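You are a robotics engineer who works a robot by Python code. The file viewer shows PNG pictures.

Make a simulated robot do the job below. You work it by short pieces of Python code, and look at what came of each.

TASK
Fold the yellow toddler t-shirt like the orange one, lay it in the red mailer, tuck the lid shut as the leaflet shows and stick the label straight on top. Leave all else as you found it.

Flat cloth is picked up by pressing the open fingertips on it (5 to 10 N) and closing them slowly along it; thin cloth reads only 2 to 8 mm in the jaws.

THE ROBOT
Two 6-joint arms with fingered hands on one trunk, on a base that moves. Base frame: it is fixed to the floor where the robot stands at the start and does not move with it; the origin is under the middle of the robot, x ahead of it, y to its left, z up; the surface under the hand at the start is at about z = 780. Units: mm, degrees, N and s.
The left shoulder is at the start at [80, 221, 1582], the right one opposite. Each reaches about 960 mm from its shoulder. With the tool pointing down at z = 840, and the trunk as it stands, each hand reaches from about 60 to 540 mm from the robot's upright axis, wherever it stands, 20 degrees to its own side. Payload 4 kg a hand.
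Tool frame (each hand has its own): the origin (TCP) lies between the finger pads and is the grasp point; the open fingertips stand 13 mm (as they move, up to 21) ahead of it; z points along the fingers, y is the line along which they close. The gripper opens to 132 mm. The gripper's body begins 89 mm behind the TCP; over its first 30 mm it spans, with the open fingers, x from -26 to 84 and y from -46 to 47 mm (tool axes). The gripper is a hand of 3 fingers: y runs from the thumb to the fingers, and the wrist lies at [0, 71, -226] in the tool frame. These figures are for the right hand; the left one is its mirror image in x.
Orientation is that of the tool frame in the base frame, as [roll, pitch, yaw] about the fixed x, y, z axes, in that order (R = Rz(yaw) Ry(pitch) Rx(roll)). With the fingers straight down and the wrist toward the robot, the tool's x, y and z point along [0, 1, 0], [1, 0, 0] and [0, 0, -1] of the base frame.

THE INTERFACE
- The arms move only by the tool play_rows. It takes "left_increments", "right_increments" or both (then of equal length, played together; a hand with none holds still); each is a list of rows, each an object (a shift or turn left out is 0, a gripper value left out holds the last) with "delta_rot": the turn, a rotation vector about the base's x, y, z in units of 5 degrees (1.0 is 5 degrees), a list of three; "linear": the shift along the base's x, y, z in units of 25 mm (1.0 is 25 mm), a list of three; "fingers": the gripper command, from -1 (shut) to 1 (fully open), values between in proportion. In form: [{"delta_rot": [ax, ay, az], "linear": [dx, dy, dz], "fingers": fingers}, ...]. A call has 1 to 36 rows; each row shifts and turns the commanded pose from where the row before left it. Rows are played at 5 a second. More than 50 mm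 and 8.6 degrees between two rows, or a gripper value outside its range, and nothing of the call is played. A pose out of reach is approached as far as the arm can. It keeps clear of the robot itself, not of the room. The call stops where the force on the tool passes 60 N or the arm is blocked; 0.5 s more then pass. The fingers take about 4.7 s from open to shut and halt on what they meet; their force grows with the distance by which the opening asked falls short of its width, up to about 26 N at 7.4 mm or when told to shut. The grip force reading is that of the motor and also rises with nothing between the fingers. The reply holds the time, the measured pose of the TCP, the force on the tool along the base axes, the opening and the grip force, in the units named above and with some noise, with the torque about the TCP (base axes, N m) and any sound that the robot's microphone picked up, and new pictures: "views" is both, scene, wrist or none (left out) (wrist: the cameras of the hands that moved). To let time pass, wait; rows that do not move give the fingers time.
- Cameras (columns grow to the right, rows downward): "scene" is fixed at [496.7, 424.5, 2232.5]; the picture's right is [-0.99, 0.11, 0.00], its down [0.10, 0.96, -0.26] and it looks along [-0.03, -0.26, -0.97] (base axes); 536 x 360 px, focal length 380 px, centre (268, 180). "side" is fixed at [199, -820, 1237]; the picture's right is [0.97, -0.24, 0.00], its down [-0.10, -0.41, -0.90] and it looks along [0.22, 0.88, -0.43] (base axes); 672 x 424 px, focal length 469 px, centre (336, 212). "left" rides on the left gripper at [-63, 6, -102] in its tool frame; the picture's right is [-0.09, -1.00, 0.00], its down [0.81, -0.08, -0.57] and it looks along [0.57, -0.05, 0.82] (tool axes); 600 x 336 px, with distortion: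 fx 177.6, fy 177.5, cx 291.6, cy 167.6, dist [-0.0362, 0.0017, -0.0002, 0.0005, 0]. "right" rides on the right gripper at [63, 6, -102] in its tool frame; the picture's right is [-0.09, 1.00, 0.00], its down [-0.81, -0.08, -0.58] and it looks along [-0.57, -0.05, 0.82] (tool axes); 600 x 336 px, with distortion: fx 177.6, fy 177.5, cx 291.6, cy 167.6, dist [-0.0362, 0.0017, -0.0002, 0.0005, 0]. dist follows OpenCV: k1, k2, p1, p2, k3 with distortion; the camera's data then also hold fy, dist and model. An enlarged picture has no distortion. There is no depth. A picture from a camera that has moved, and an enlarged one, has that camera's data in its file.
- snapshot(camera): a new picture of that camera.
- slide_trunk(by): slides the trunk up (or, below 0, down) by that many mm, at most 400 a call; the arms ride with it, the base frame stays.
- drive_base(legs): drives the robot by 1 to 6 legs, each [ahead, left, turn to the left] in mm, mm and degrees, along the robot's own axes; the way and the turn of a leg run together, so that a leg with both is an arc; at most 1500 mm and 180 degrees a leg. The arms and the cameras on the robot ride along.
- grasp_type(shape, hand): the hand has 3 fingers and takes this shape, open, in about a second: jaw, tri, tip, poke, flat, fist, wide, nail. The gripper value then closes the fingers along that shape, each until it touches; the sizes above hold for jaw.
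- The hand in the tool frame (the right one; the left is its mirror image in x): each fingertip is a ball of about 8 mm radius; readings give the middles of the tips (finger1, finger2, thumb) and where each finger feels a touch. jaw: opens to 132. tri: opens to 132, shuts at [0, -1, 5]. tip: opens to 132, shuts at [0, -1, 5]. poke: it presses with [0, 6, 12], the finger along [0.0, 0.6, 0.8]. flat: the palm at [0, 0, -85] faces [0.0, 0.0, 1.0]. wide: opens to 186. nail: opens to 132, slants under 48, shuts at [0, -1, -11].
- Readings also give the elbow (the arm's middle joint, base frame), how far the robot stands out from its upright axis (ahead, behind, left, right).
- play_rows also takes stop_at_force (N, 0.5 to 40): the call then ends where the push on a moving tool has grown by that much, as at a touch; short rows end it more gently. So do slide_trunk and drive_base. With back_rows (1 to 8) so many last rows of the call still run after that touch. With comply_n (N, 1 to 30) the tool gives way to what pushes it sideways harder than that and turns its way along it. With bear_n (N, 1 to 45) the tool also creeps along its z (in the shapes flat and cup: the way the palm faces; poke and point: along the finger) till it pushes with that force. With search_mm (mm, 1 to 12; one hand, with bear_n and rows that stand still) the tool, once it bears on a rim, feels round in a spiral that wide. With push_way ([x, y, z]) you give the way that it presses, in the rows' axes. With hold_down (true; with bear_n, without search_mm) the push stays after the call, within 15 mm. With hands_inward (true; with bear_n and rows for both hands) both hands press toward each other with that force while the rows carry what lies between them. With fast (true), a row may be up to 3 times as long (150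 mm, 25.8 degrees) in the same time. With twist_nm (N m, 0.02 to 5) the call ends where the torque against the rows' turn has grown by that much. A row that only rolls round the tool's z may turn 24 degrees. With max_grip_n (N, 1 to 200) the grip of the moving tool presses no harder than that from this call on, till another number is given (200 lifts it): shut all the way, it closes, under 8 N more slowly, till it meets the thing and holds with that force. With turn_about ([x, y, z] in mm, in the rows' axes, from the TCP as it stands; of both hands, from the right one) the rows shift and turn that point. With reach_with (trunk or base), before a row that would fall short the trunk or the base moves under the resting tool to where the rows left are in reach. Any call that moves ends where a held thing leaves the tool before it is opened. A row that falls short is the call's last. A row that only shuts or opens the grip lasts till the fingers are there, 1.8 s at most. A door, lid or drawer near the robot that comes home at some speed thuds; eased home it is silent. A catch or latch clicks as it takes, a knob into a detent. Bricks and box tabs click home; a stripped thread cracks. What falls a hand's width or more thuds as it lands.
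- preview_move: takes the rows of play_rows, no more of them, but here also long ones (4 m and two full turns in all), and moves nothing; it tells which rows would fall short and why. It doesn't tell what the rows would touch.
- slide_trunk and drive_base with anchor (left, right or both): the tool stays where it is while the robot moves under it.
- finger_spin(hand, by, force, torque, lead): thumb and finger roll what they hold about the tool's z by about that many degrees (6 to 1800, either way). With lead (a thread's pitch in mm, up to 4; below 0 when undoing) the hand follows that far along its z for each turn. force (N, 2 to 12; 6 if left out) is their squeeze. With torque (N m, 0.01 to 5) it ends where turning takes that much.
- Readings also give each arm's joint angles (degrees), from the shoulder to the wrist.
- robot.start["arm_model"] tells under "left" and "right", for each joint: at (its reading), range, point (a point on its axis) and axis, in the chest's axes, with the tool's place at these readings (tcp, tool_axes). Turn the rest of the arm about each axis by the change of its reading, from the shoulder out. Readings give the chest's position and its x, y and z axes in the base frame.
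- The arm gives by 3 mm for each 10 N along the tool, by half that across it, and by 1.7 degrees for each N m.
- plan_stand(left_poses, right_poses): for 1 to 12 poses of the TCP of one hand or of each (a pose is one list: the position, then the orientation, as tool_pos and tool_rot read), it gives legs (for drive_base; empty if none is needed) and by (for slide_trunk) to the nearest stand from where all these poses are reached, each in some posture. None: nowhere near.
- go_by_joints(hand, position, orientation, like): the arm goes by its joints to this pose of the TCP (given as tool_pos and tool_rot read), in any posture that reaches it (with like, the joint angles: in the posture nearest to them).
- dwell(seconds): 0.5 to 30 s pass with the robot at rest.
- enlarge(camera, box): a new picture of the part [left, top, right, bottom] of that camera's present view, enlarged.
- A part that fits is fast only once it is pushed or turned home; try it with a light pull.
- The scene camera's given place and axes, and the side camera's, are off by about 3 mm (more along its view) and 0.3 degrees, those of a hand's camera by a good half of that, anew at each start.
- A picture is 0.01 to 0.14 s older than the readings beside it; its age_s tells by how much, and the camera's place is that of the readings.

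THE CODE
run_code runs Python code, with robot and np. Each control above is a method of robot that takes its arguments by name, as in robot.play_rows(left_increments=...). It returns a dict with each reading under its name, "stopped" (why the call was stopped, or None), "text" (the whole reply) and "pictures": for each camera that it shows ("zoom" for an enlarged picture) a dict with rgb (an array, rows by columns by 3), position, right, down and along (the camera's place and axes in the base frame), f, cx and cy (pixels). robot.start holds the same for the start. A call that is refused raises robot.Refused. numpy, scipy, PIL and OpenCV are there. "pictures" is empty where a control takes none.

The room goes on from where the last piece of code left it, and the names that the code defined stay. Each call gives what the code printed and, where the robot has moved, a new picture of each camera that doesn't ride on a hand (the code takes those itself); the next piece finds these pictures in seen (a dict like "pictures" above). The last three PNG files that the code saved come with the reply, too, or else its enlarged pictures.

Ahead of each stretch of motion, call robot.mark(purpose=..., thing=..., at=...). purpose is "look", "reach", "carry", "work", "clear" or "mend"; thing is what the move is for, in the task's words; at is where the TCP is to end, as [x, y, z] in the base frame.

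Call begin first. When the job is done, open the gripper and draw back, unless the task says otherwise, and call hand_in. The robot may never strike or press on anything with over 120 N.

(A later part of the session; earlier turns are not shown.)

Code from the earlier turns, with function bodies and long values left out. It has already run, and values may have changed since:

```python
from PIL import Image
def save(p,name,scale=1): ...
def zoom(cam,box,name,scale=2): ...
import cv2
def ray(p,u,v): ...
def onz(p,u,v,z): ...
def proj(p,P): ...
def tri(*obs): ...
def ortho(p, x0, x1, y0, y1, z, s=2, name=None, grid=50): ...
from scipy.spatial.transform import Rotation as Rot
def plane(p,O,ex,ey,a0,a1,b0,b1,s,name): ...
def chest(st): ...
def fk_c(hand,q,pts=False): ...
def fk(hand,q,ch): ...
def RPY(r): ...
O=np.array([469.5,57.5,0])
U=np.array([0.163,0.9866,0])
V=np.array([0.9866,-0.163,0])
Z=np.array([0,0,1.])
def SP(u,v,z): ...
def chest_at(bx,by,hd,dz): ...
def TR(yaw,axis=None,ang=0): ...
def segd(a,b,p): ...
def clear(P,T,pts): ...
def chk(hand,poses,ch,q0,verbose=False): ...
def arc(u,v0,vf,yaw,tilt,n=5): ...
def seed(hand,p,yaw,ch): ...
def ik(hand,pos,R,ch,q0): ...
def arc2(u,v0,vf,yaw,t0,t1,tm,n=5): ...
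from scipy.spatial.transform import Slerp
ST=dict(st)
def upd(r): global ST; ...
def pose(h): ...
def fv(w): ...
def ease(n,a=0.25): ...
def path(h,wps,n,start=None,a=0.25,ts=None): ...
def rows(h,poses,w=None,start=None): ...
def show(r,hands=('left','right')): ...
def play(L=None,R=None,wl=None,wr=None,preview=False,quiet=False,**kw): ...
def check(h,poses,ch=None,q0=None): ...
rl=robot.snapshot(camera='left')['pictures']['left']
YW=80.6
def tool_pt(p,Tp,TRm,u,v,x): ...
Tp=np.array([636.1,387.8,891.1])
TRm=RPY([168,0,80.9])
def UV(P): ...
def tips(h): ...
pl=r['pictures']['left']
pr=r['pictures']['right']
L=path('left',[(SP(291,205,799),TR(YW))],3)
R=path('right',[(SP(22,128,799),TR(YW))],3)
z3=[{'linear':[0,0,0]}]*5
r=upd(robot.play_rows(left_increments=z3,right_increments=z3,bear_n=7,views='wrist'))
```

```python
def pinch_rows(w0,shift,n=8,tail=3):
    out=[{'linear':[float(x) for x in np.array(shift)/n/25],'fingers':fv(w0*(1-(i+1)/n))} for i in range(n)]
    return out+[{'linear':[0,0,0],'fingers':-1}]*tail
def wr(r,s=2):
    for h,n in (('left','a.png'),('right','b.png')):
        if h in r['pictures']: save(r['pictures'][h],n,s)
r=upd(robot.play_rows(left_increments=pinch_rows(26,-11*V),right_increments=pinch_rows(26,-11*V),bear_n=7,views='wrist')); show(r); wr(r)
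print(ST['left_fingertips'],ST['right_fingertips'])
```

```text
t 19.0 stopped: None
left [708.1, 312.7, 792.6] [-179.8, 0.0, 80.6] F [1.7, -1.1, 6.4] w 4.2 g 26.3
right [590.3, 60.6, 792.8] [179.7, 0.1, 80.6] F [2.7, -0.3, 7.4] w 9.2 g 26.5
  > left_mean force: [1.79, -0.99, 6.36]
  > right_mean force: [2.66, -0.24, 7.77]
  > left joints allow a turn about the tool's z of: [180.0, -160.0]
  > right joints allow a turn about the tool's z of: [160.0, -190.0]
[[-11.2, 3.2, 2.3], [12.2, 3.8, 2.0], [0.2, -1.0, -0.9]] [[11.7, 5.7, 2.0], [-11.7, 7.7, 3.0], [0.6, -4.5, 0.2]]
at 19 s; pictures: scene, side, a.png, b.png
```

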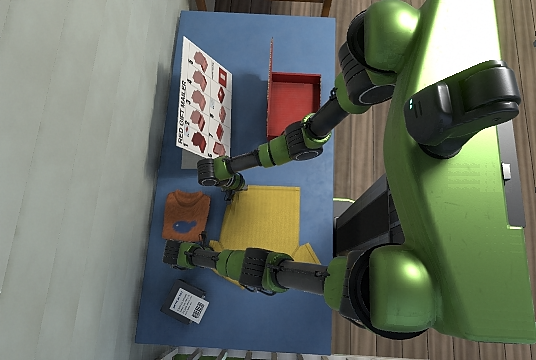

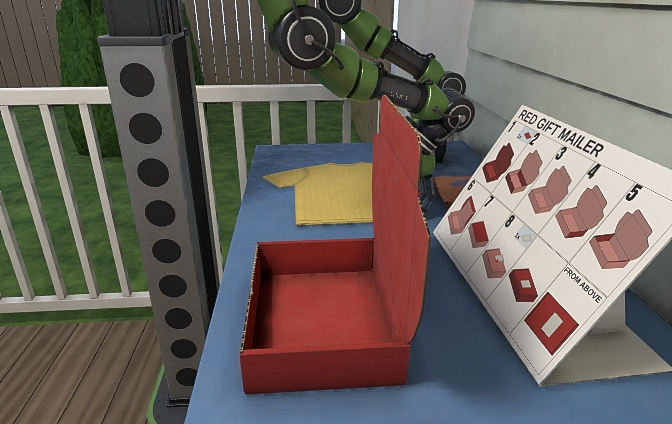

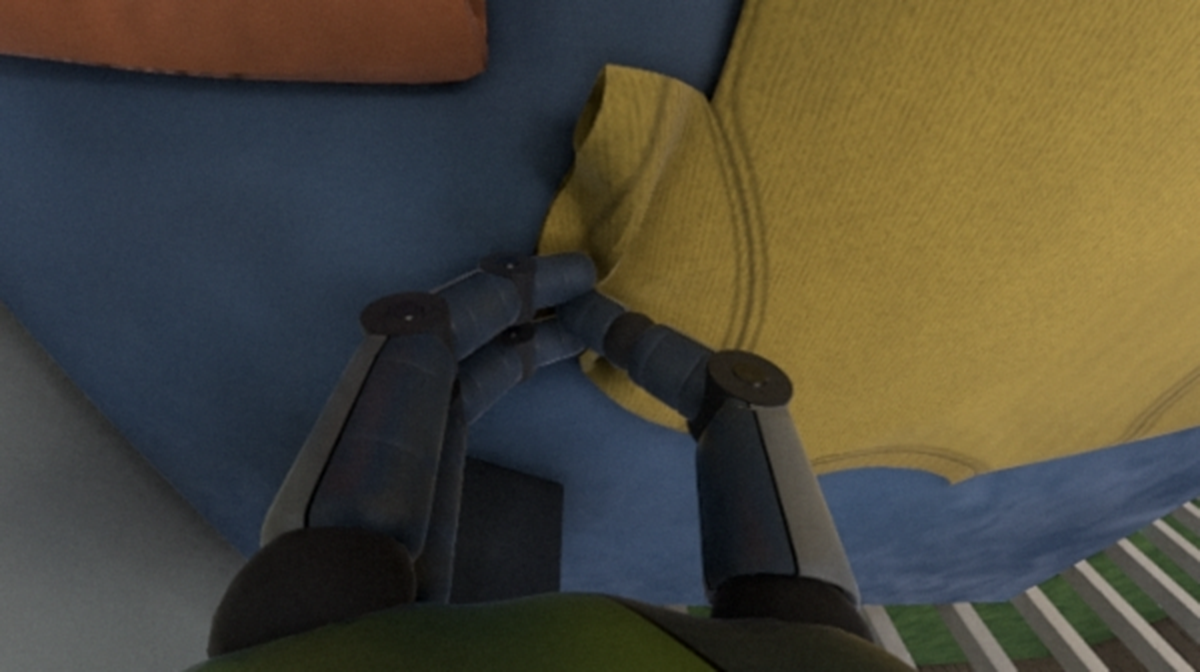

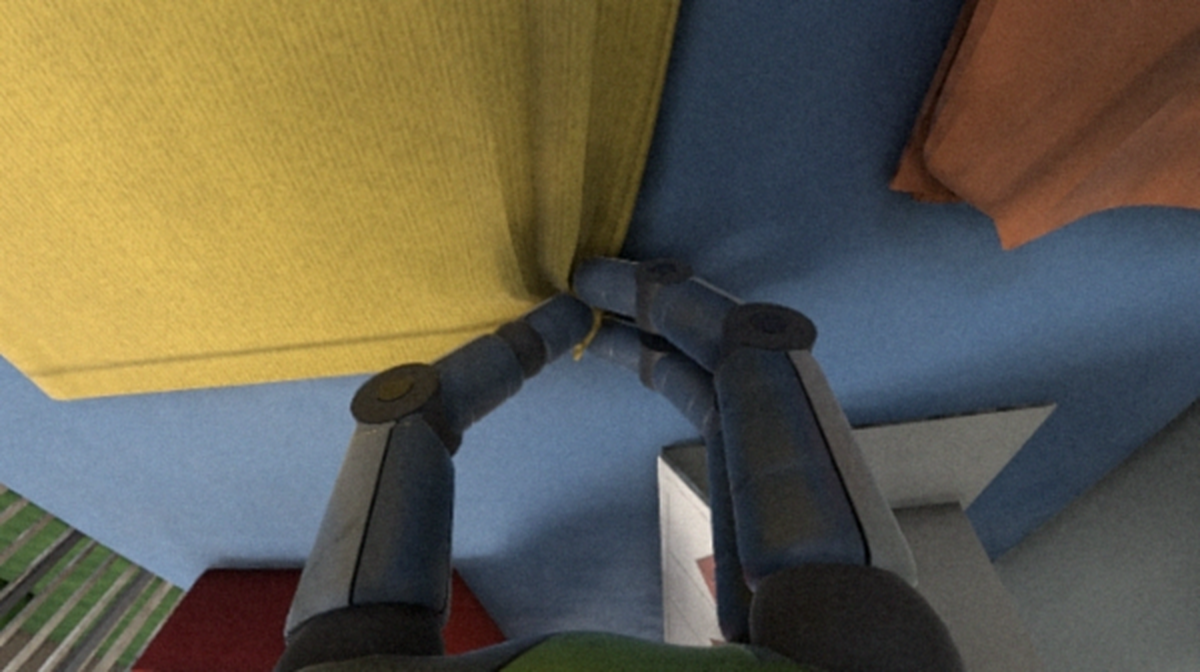

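```python
def topview(name='c.png',z=782,box=(185,165,335,305),u0=-60,u1=470,v0=-270,v1=270,s=2,cam='scene',p=None,grid=50):
    if p is None: p=robot.enlarge(camera=cam,box=list(box))['pictures']['zoom']
    im=plane(p,O+Z*z,-U,V,-u1,-u0,v0,v1,s,None); ov=im.copy()
    for g in np.arange(np.ceil(u0/grid)*grid,u1,grid):
        c=int(round((u1-g)*s)); cv2.line(ov,(c,0),(c,im.shape[0]),(255,255,255),1)
        for I in (im,ov): cv2.putText(I,str(int(g)),(c+2,12),0,0.45,(255,255,255),1)
    for g in np.arange(np.ceil(v0/grid)*grid,v1,grid):
        c=int(round((v1-g)*s)); cv2.line(ov,(0,c),(im.shape[1],c),(255,255,255),1)
        for I in (im,ov): cv2.putText(I,str(int(g)),(2,c-2),0,0.45,(255,255,255),1)
    Image.fromarray(cv2.addWeighted(im,.7,ov,.3,0)).save(name); return p
topview()
print(UV(pose('left')[0]),UV(pose('right')[0]))
```

```text
[290.7 193.8 792.6] [ 22.7 118.7 792.8]
at 19 s; pictures: c.png
```

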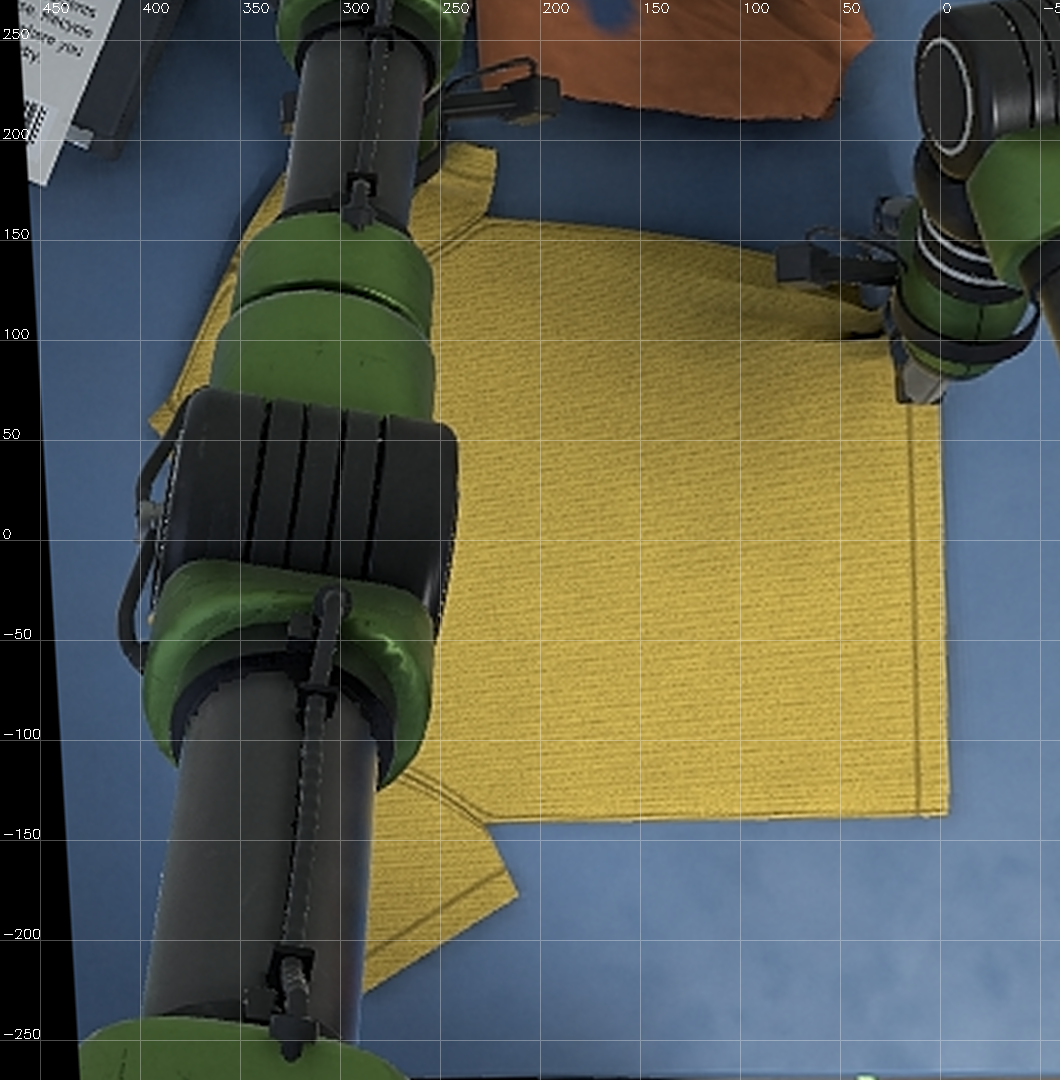

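```python
def foldarc(h,pend,height,Rend,n,ta=None):
    p0,R0=pose(h); sl=Slerp([0,1],Rot.from_matrix(np.array([R0,Rend]))); out=[]
    for t in np.clip(ease(n,0.2),0,1):
        s=0.6*(1-np.cos(np.pi*t))/2+0.4*t
        out.append((p0+(pend-p0)*s+Z*height*np.sin(np.pi*t),sl(t if ta is None else ta(t)).as_matrix()))
    return out
L=foldarc('left',SP(291,-16,804),92,TR(YW,U,-45),20,lambda t:min(1,t*1.15))
R=foldarc('right',SP(23,60,803),24,TR(YW,U,-45),20,lambda t:min(1,t*1.15))
check('left',L);check('right',R)
r=play(L,R,preview=True)
if 'fall short' not in r['text']:
    robot.mark(purpose='work',thing='yellow t-shirt',at=[float(x) for x in L[-1][0]])
    r=play(L,R,views='wrist'); wr(r); topview()
```

```text
left err 0.0 lidclear 375 min [ -37.  -33.    0.   35.   -3. -113.    8.] max [ -9.  28.   0. 110.   6. -61.  38.] maxstep 11.0
right err 0.0 lidclear 84 min [ -29.  -22.    0.   60.   -3. -109.   14.] max [-13.  11.   0.  95.   9. -66.  30.] maxstep 5.0
every row is in reach
left fingertips at the last pose, as now bent (base frame): [[503.0, 335.0, 802.0], [506.0, 359.0, 802.0], [499.0, 348.0, 801.0]]
right fingertips at the last pose, as now bent (base frame): [[538.0, 81.0, 804.0], [536.0, 57.0, 804.0], [527.0, 71.0, 797.0]]
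t 24.4 stopped: None
left [501.0, 347.7, 801.2] [134.9, 0.1, 80.7] F [1.4, -1.5, 3.2] w 2.7 g 25.8
right [530.1, 70.2, 800.9] [135.2, -0.3, 80.7] F [0.3, 1.6, 0.3] w 8.7 g 25.9
  > left joints allow a turn about the tool's z of: [220.0, -100.0]
  > right joints allow a turn about the tool's z of: [110.0, -210.0]
at 24 s; pictures: scene, side, a.png, b.png, c.png
```

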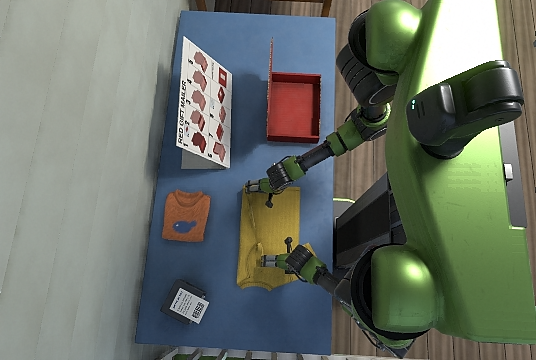

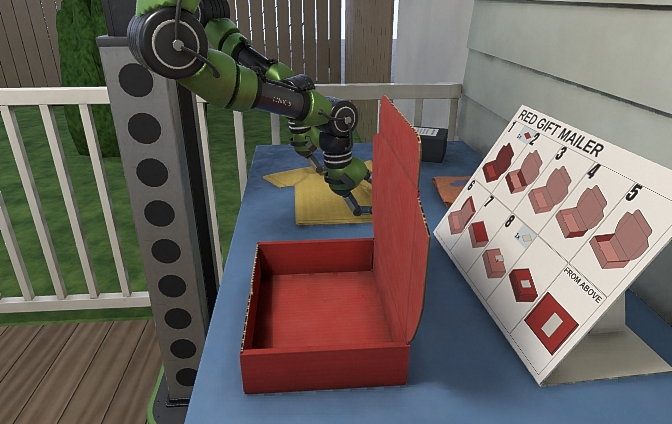

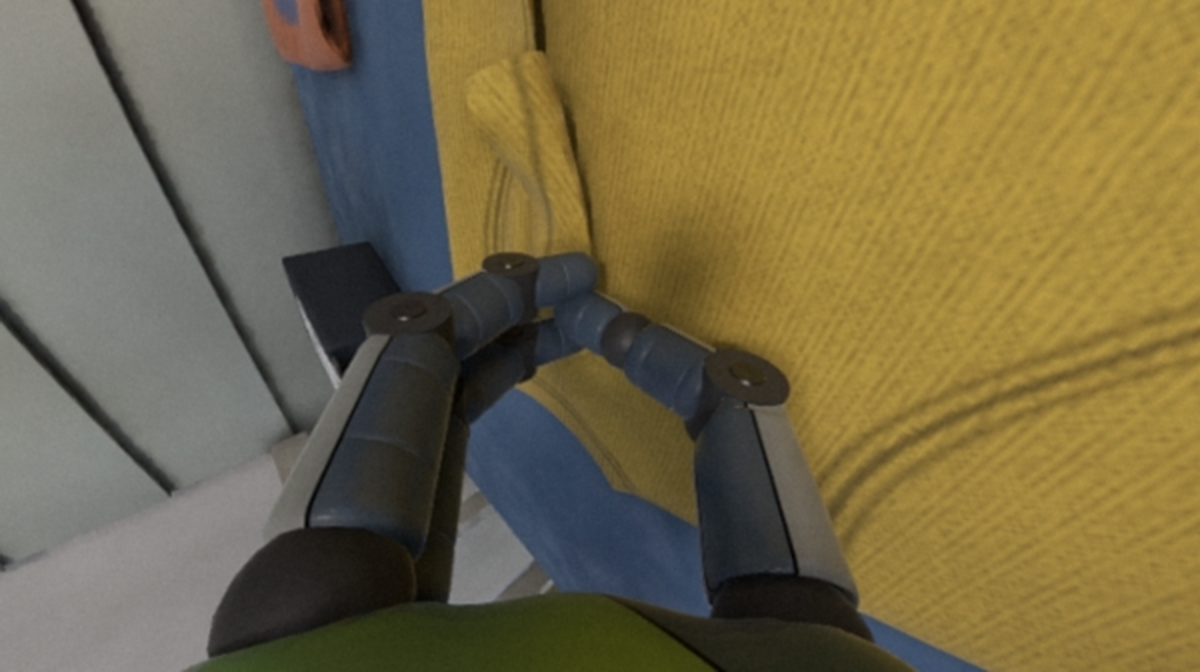

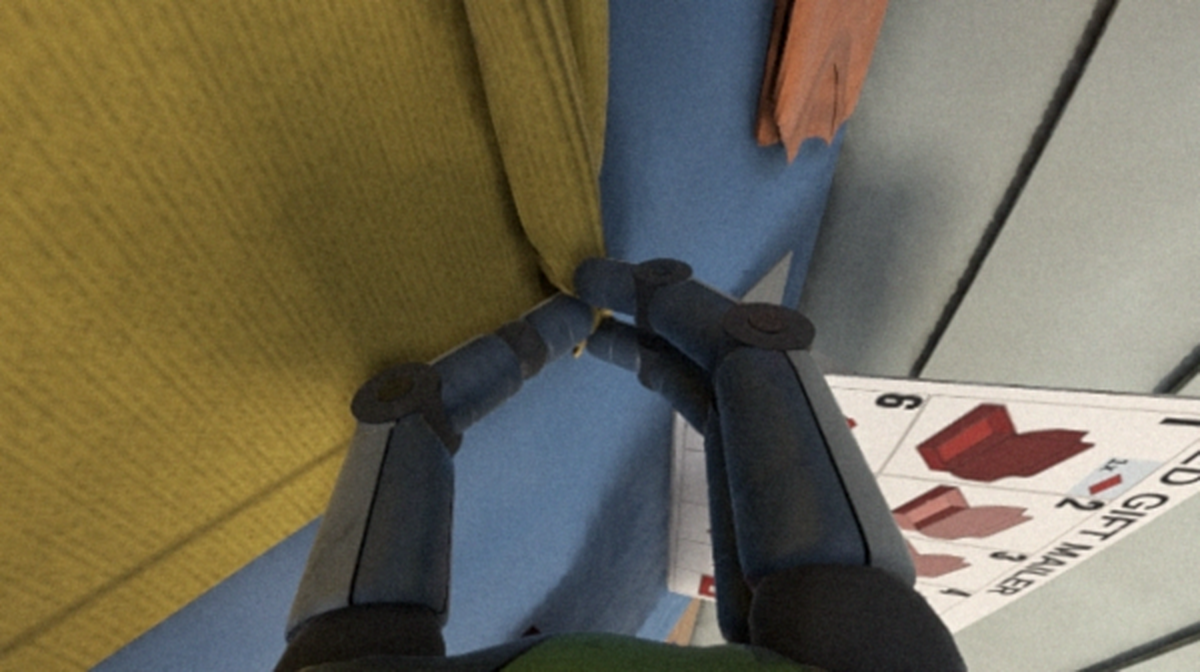

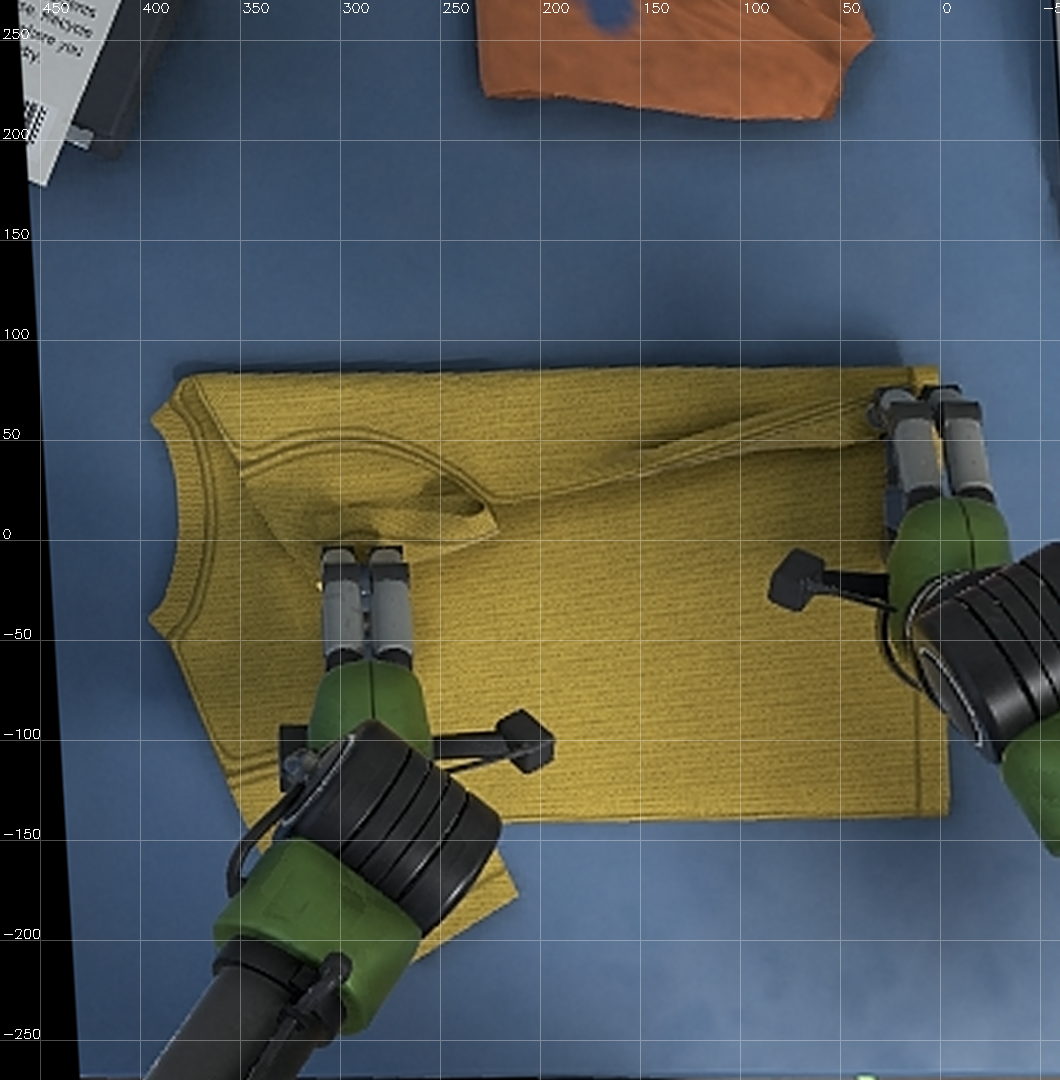

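```python
robot.mark(purpose='clear',thing='yellow t-shirt',at=[float(x) for x in SP(291,-5,816)])
L=path('left',[(SP(291,-4,806),TR(YW,U,-42))],4); R=path('right',[(SP(23,63,804),TR(YW,U,-42))],4)
L+=path('left',[(SP(291,-5,815),TR(YW,U,-30))],7,start=L[-1]); R+=path('right',[(SP(23,60,813),TR(YW,U,-30))],7,start=R[-1])
w=[0]*4+[8,14,20,26,32,32,32]
r=play(L,R,w,w,views='wrist'); wr(r); topview()
```

```text
t 27.1 stopped: None
left [511.6, 345.2, 815.0] [150.2, 0.2, 80.5] F [1.3, -0.4, 1.3] w 30.1 g 0.1
right [533.0, 70.3, 812.8] [150.2, 0.2, 80.9] F [0.2, 1.7, -0.8] w 31.6 g 0.0
  > left joints allow a turn about the tool's z of: [210.0, -130.0]
  > right joints allow a turn about the tool's z of: [130.0, -200.0]
at 27 s; pictures: scene, side, a.png, b.png, c.png
```

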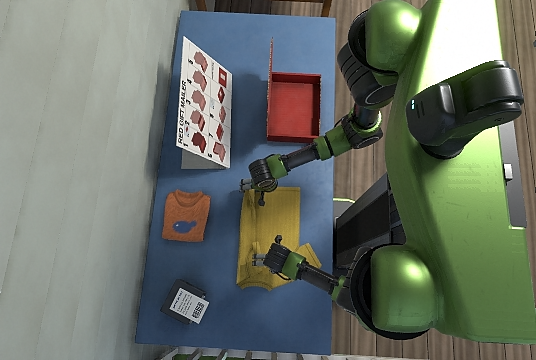

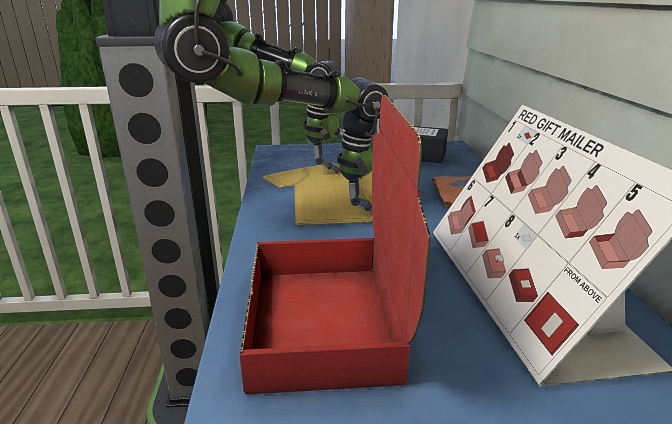

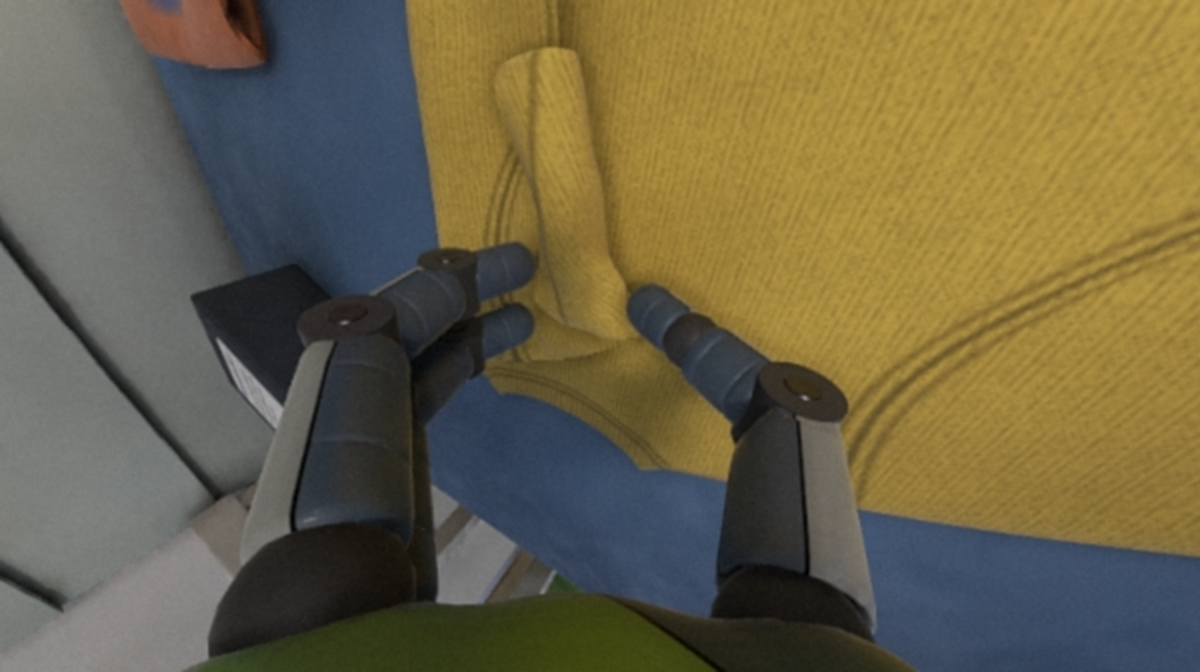

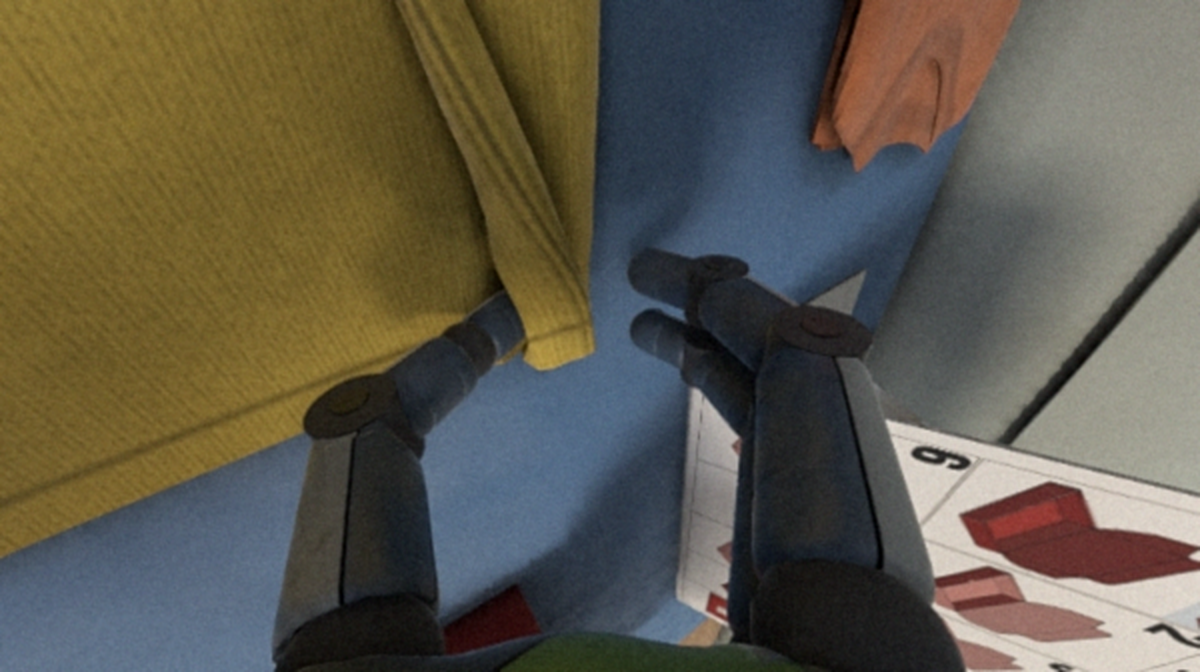

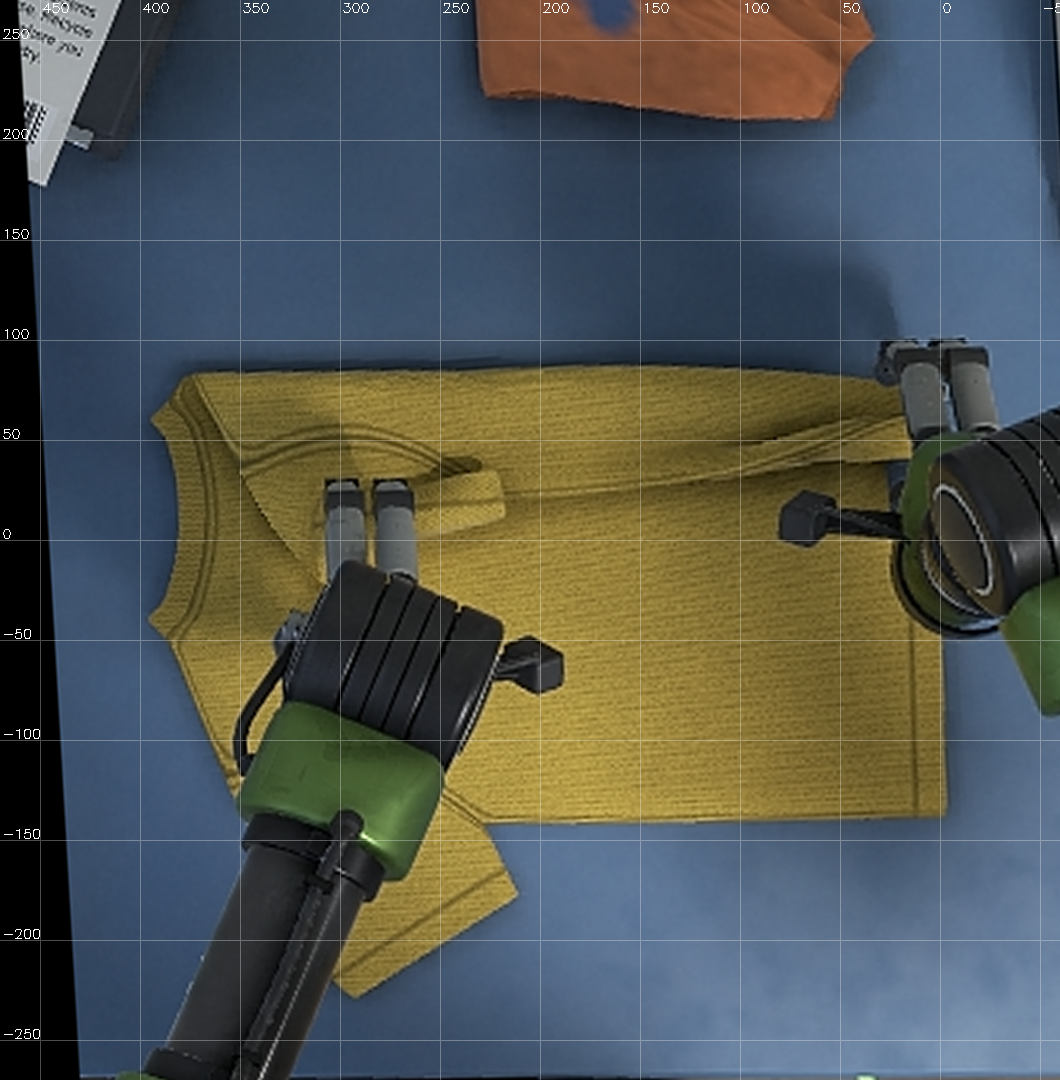

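```python
pl=r['pictures']['left']; pr=r['pictures']['right']
zq=robot.enlarge(camera='scene',box=[228,180,308,295])['pictures']['zoom']
for h,u,vs in (('left',285,(30,0,-40,-80)),('right',25,(60,30,0,-30))):
    for yw in (YW,YW+(15 if h=='left' else -15)):
        print(h,yw,[ (round(e,1),q[5].round()) for q,e in [ik(h,SP(u,v,802),TR(yw),chest(ST),ST[h+'_joint angles']) for v in vs]])
for z in (790,800): 
    print(z,'sleeve stub',[UV(onz(pl,u/2,v/2,z)) for u,v in ((540,290),(500,80),(578,50),(625,290),(610,338))])
    print(z,'hem stub',[UV(onz(pr,u/2,v/2,z)) for u,v in ((593,352),(540,370),(495,260),(550,190))])
for h in ('left','right'): print(h,[UV(t) for t in tips(h)])
zh=robot.enlarge(camera='side',box=[325,185,385,230])['pictures']['zoom']; save(zh,'a.png',1.5)
```

```text
left 80.6 [(0.0, np.float64(-114.0)), (0.0, np.float64(-114.0)), (0.0, np.float64(-113.0)), (0.0, np.float64(-111.0))]
left 95.6 [(0.0, np.float64(-111.0)), (0.0, np.float64(-111.0)), (0.0, np.float64(-110.0)), (0.0, np.float64(-108.0))]
right 80.6 [(0.0, np.float64(-113.0)), (0.0, np.float64(-114.0)), (0.0, np.float64(-113.0)), (0.0, np.float64(-113.0))]
right 65.6 [(0.0, np.float64(-110.0)), (0.0, np.float64(-110.0)), (0.0, np.float64(-110.0)), (0.0, np.float64(-109.0))]
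790 sleeve stub [array([304.4,  30. , 790. ]), array([227.4,  49.7, 790. ]), array([217.7,  18.6, 790. ]), array([290.8,  -9.8, 790. ]), array([314.9,  -6.9, 790. ])]
790 hem stub [array([-14.7,  74.8, 790. ]), array([-12.3,  48.3, 790. ]), array([ 40.6,  40.8, 790. ]), array([ 58.8,  64.3, 790. ])]
800 sleeve stub [array([297.9,  23. , 800. ]), array([227.5,  41.1, 800. ]), array([218.6,  12.6, 800. ]), array([285.5, -13.3, 800. ]), array([307.6, -10.7, 800. ])]
800 hem stub [array([ -5.9,  69.5, 800. ]), array([ -3.7,  45.4, 800. ]), array([ 44.6,  38.5, 800. ]), array([ 61.2,  59.9, 800. ])]
left [array([278.8,  17.9, 822. ]), array([302. ,  18.1, 821.9]), array([290.6, -23.8, 798.2])]
right [array([ 35.2,  83.9, 820.6]), array([ 11.4,  83.9, 820.4]), array([ 22.7,  40.4, 796.7])]
at 27 s; pictures: a.png
```

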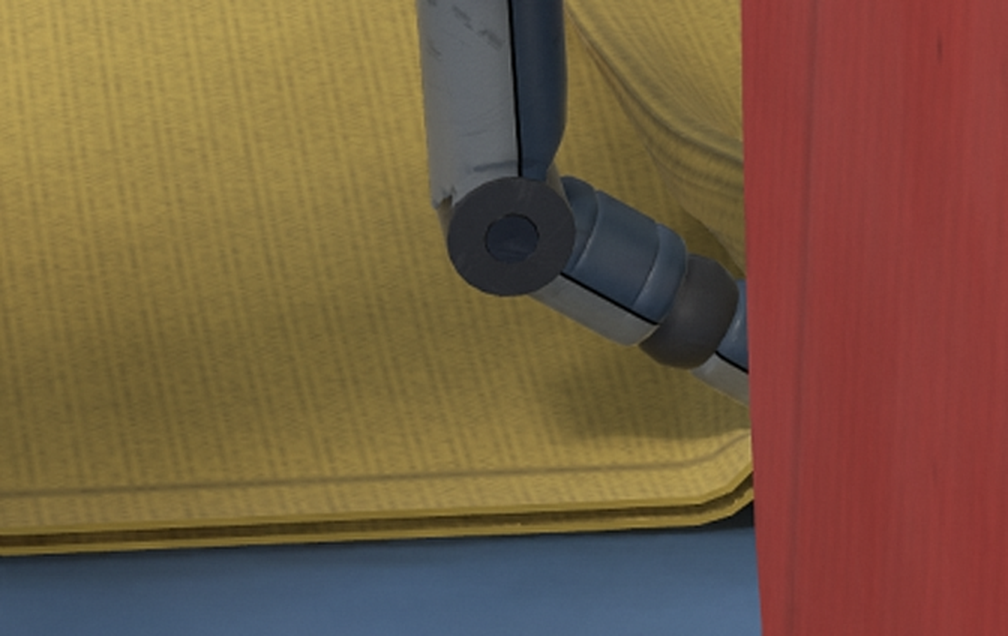

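```python
robot.mark(purpose='work',thing='yellow t-shirt',at=[float(x) for x in SP(274,14,805)])
L=path('left',[(SP(282,8,815),TR(YW+3,U,-14)),(SP(274,14,805),TR(YW+6))],8)
R=path('right',[(SP(23,56,812),TR(YW-3,U,-14)),(SP(23,56,805),TR(YW-6))],8)
check('left',L);check('right',R)
r=play(L,R,56,56,views='wrist'); wr(r); topview()
```

```text
left err 0.0 lidclear 360 min [ -23.  -25.    0.   81.    5. -113.   21.] max [-16.  -5.   0. 100.  15. -86.  22.] maxstep 5.0
right err 0.0 lidclear 77 min [ -22.  -15.    0.   74.    4. -113.   21.] max [-14.   1.   0.  93.  14. -89.  21.] maxstep 5.0
t 29.2 stopped: None
left [528.0, 325.6, 805.0] [-179.9, -0.2, 86.3] F [-0.2, 0.1, 0.4] w 54.4 g 0.0
right [528.4, 71.0, 805.0] [179.9, 0.0, 74.3] F [-0.2, 0.2, 0.0] w 55.3 g 0.1
  > left joints allow a turn about the tool's z of: [10.0, -150.0]
  > right joints allow a turn about the tool's z of: [150.0, -200.0]
at 29 s; pictures: scene, side, a.png, b.png, c.png
```

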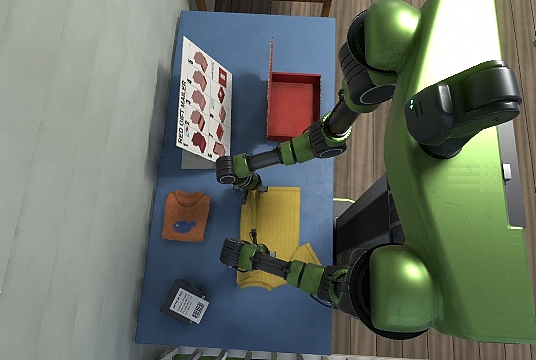

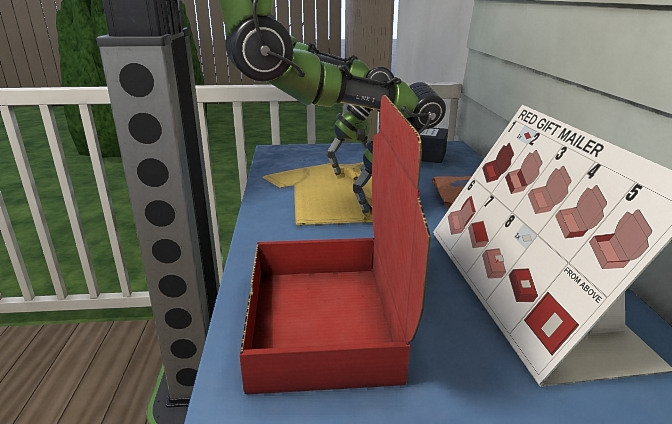

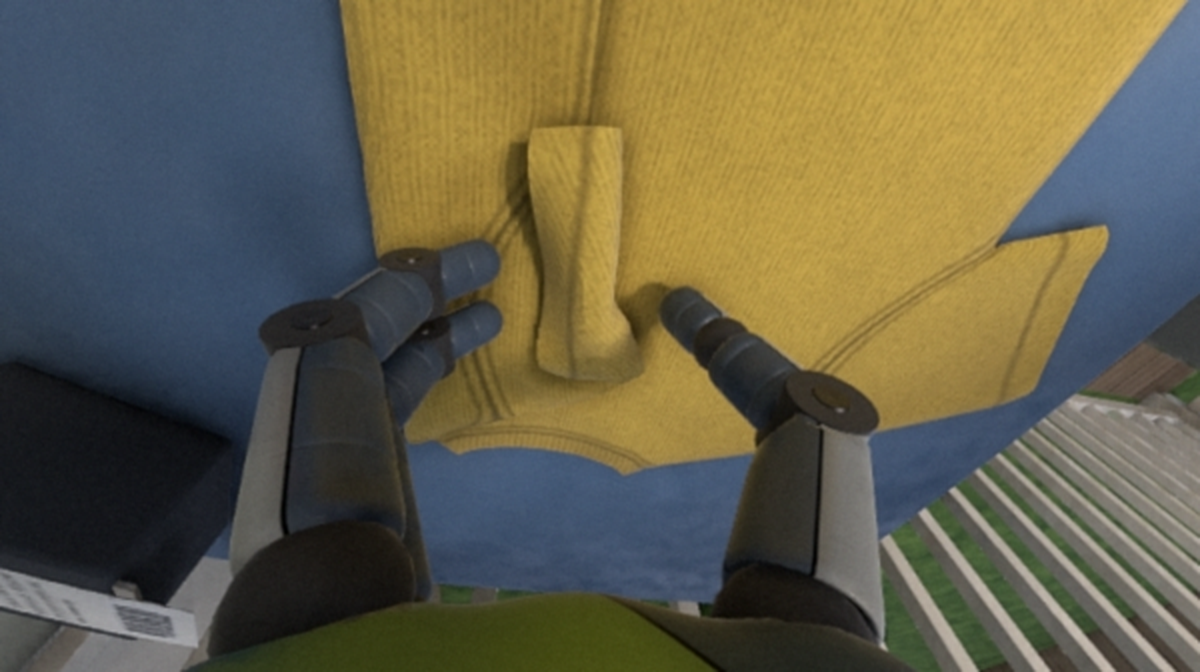

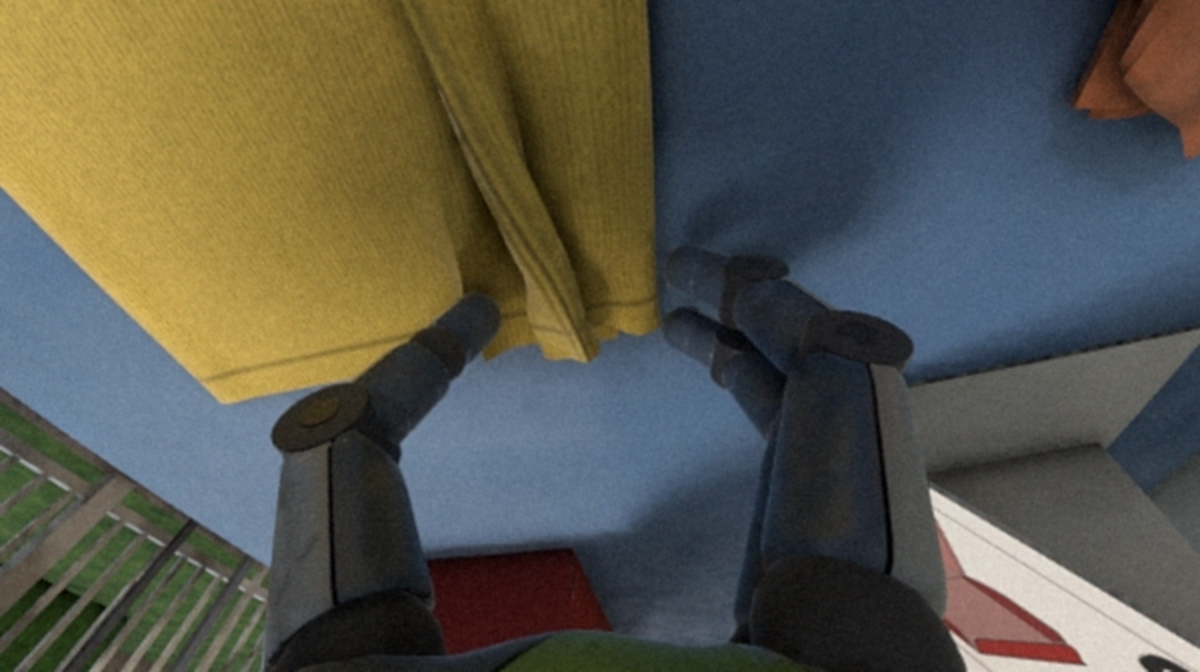

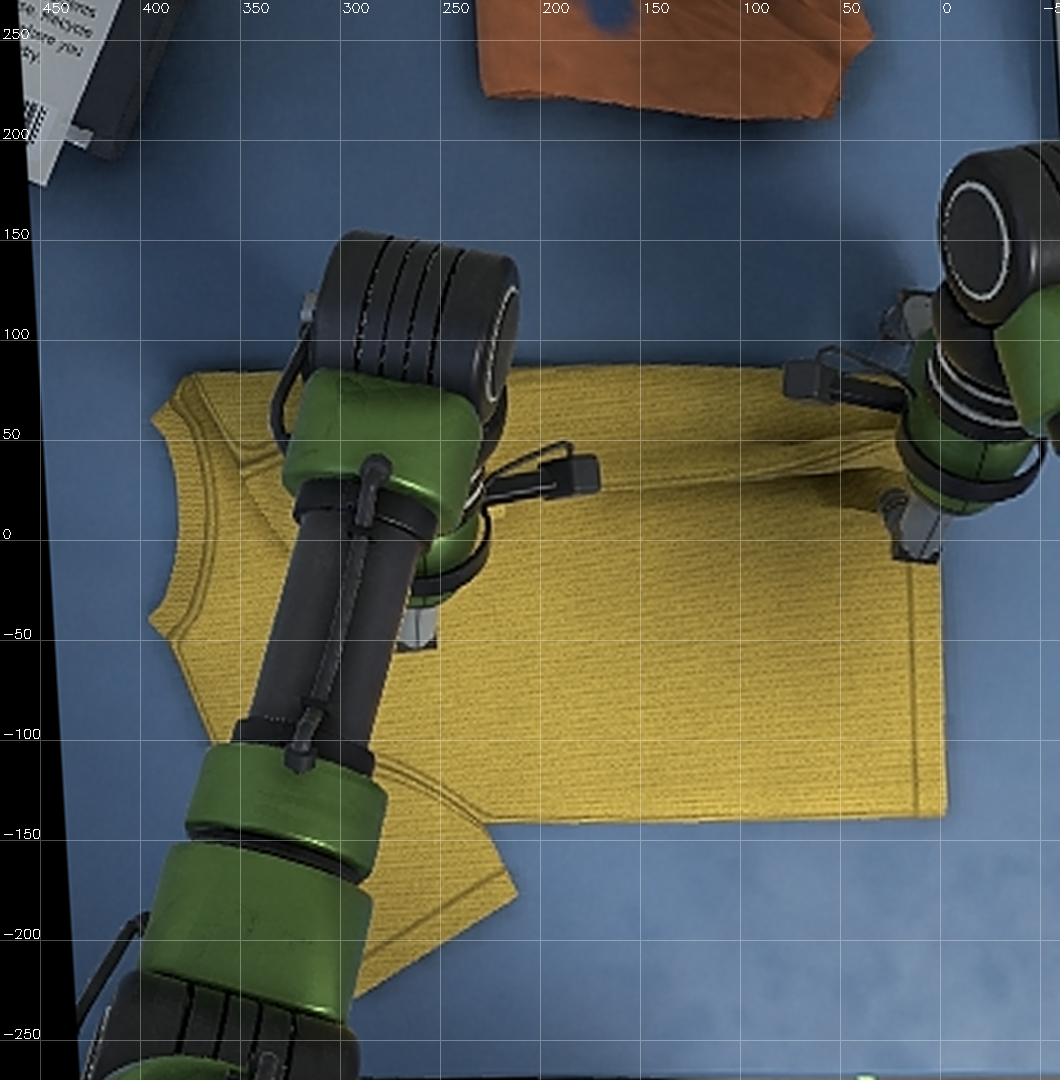

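```python
zh=robot.enlarge(camera='side',box=[320,180,390,230])['pictures']['zoom']; save(zh,'a.png',1.7)
zh2=robot.enlarge(camera='right',box=[200,90,380,200])['pictures']['zoom']; save(zh2,'b.png',2)
zh3=robot.enlarge(camera='left',box=[190,50,390,210])['pictures']['zoom']; save(zh3,'c.png',2)
```

```text
at 29 s; pictures: a.png, b.png, c.png
```

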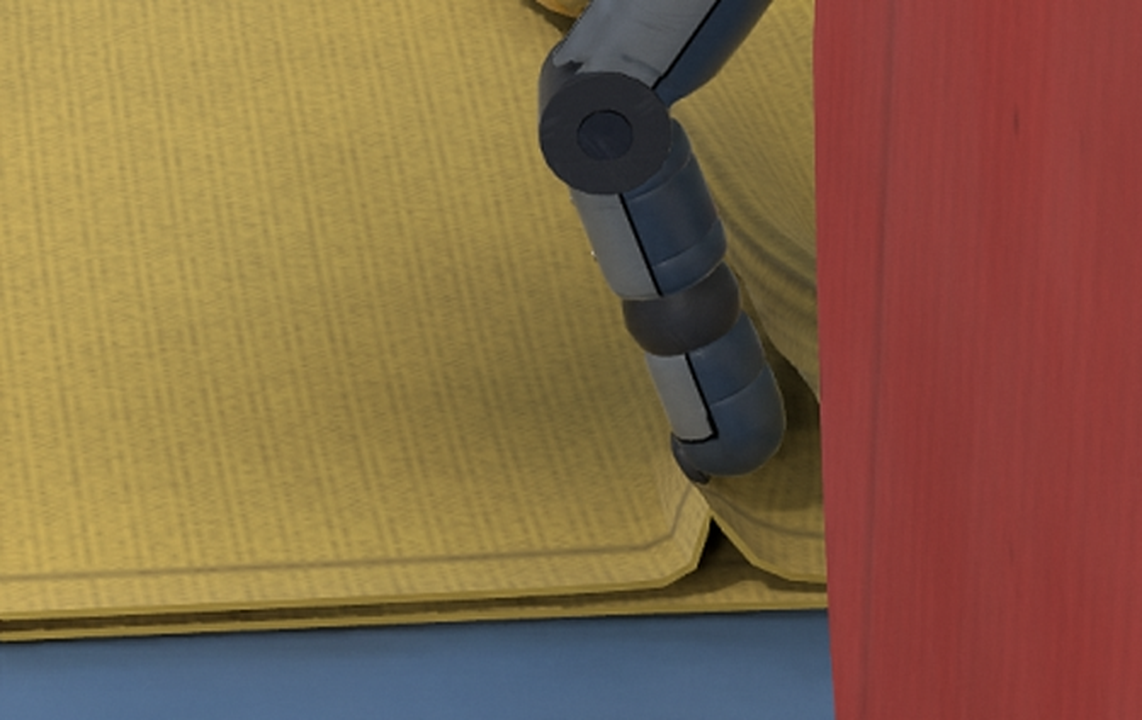

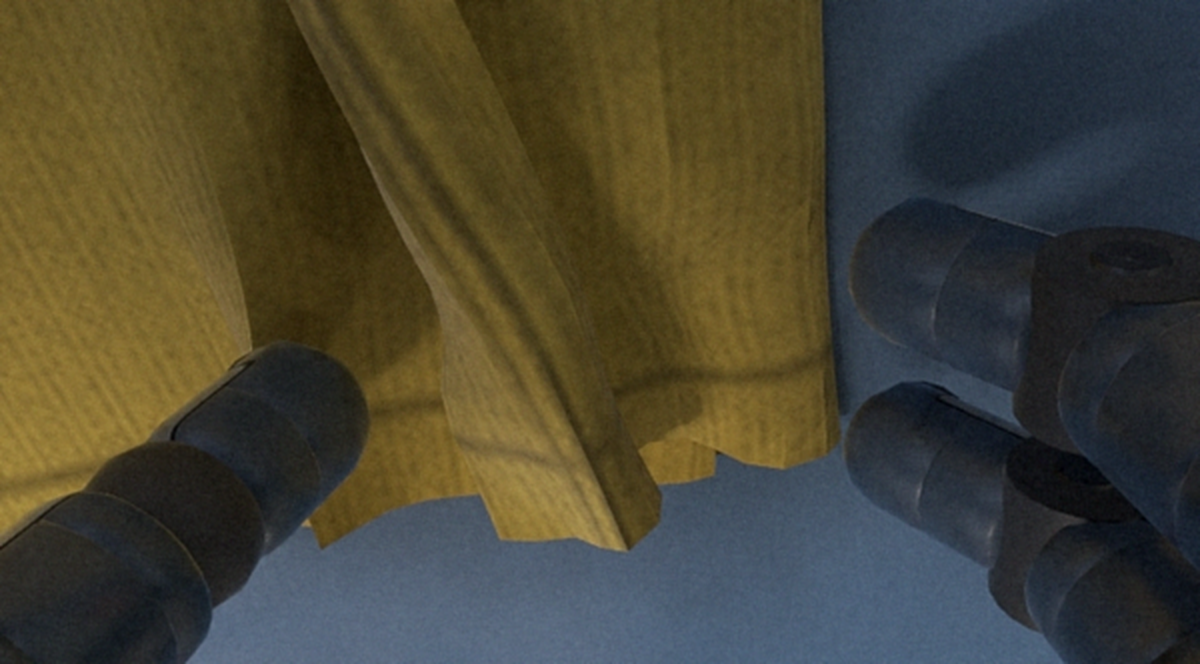

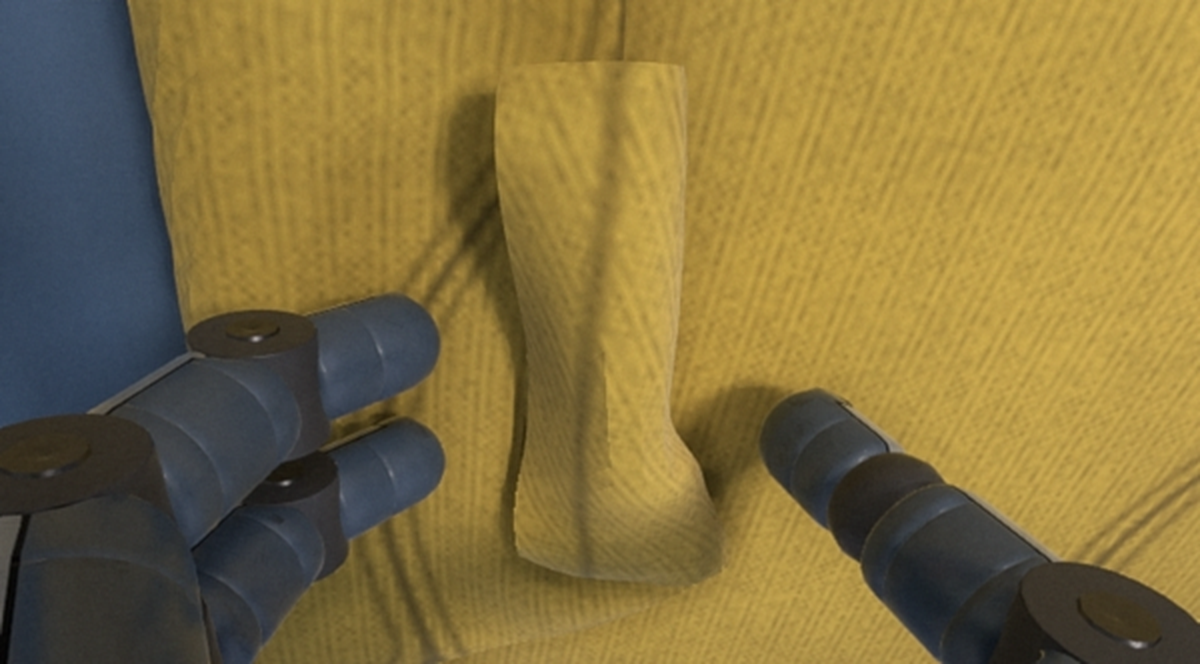

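```python
robot.mark(purpose='work',thing='yellow t-shirt',at=[float(x) for x in SP(272,-50,804)])
L=path('left',[(SP(273,-10,803),TR(YW+6)),(SP(272,-55,804),TR(YW+8))],10)
R=path('right',[(SP(23,52,812),TR(YW-8)),(SP(23,14,812),TR(YW-12))],10)
check('left',L);check('right',R)
r=play(L,R,views='wrist'); wr(r)
zh=robot.enlarge(camera='side',box=[310,160,400,230])['pictures']['zoom']; save(zh,'c.png',1.7)
```

```text
left err 0.0 lidclear 358 min [ -20.  -15.    0.   81.   15. -113.   23.] max [ -16.   -6.    0.   90.   18. -111.   28.] maxstep 1.0
right err 0.0 lidclear 74 min [ -15.   -6.    0.   75.   14. -114.   22.] max [ -14.    0.    0.   84.   18. -113.   29.] maxstep 1.0
t 31.6 stopped: None
left [459.8, 334.1, 803.2] [179.7, -0.2, 88.4] F [0.9, -0.3, 0.3] w 54.4 g 0.0
right [487.6, 78.4, 812.0] [-179.8, 0.1, 69.0] F [0.6, 0.0, -0.4] w 55.3 g 0.1
  > left joints allow a turn about the tool's z of: [200.0, -130.0]
  > right joints allow a turn about the tool's z of: [140.0, -10.0]
at 32 s; pictures: scene, side, a.png, b.png, c.png
```

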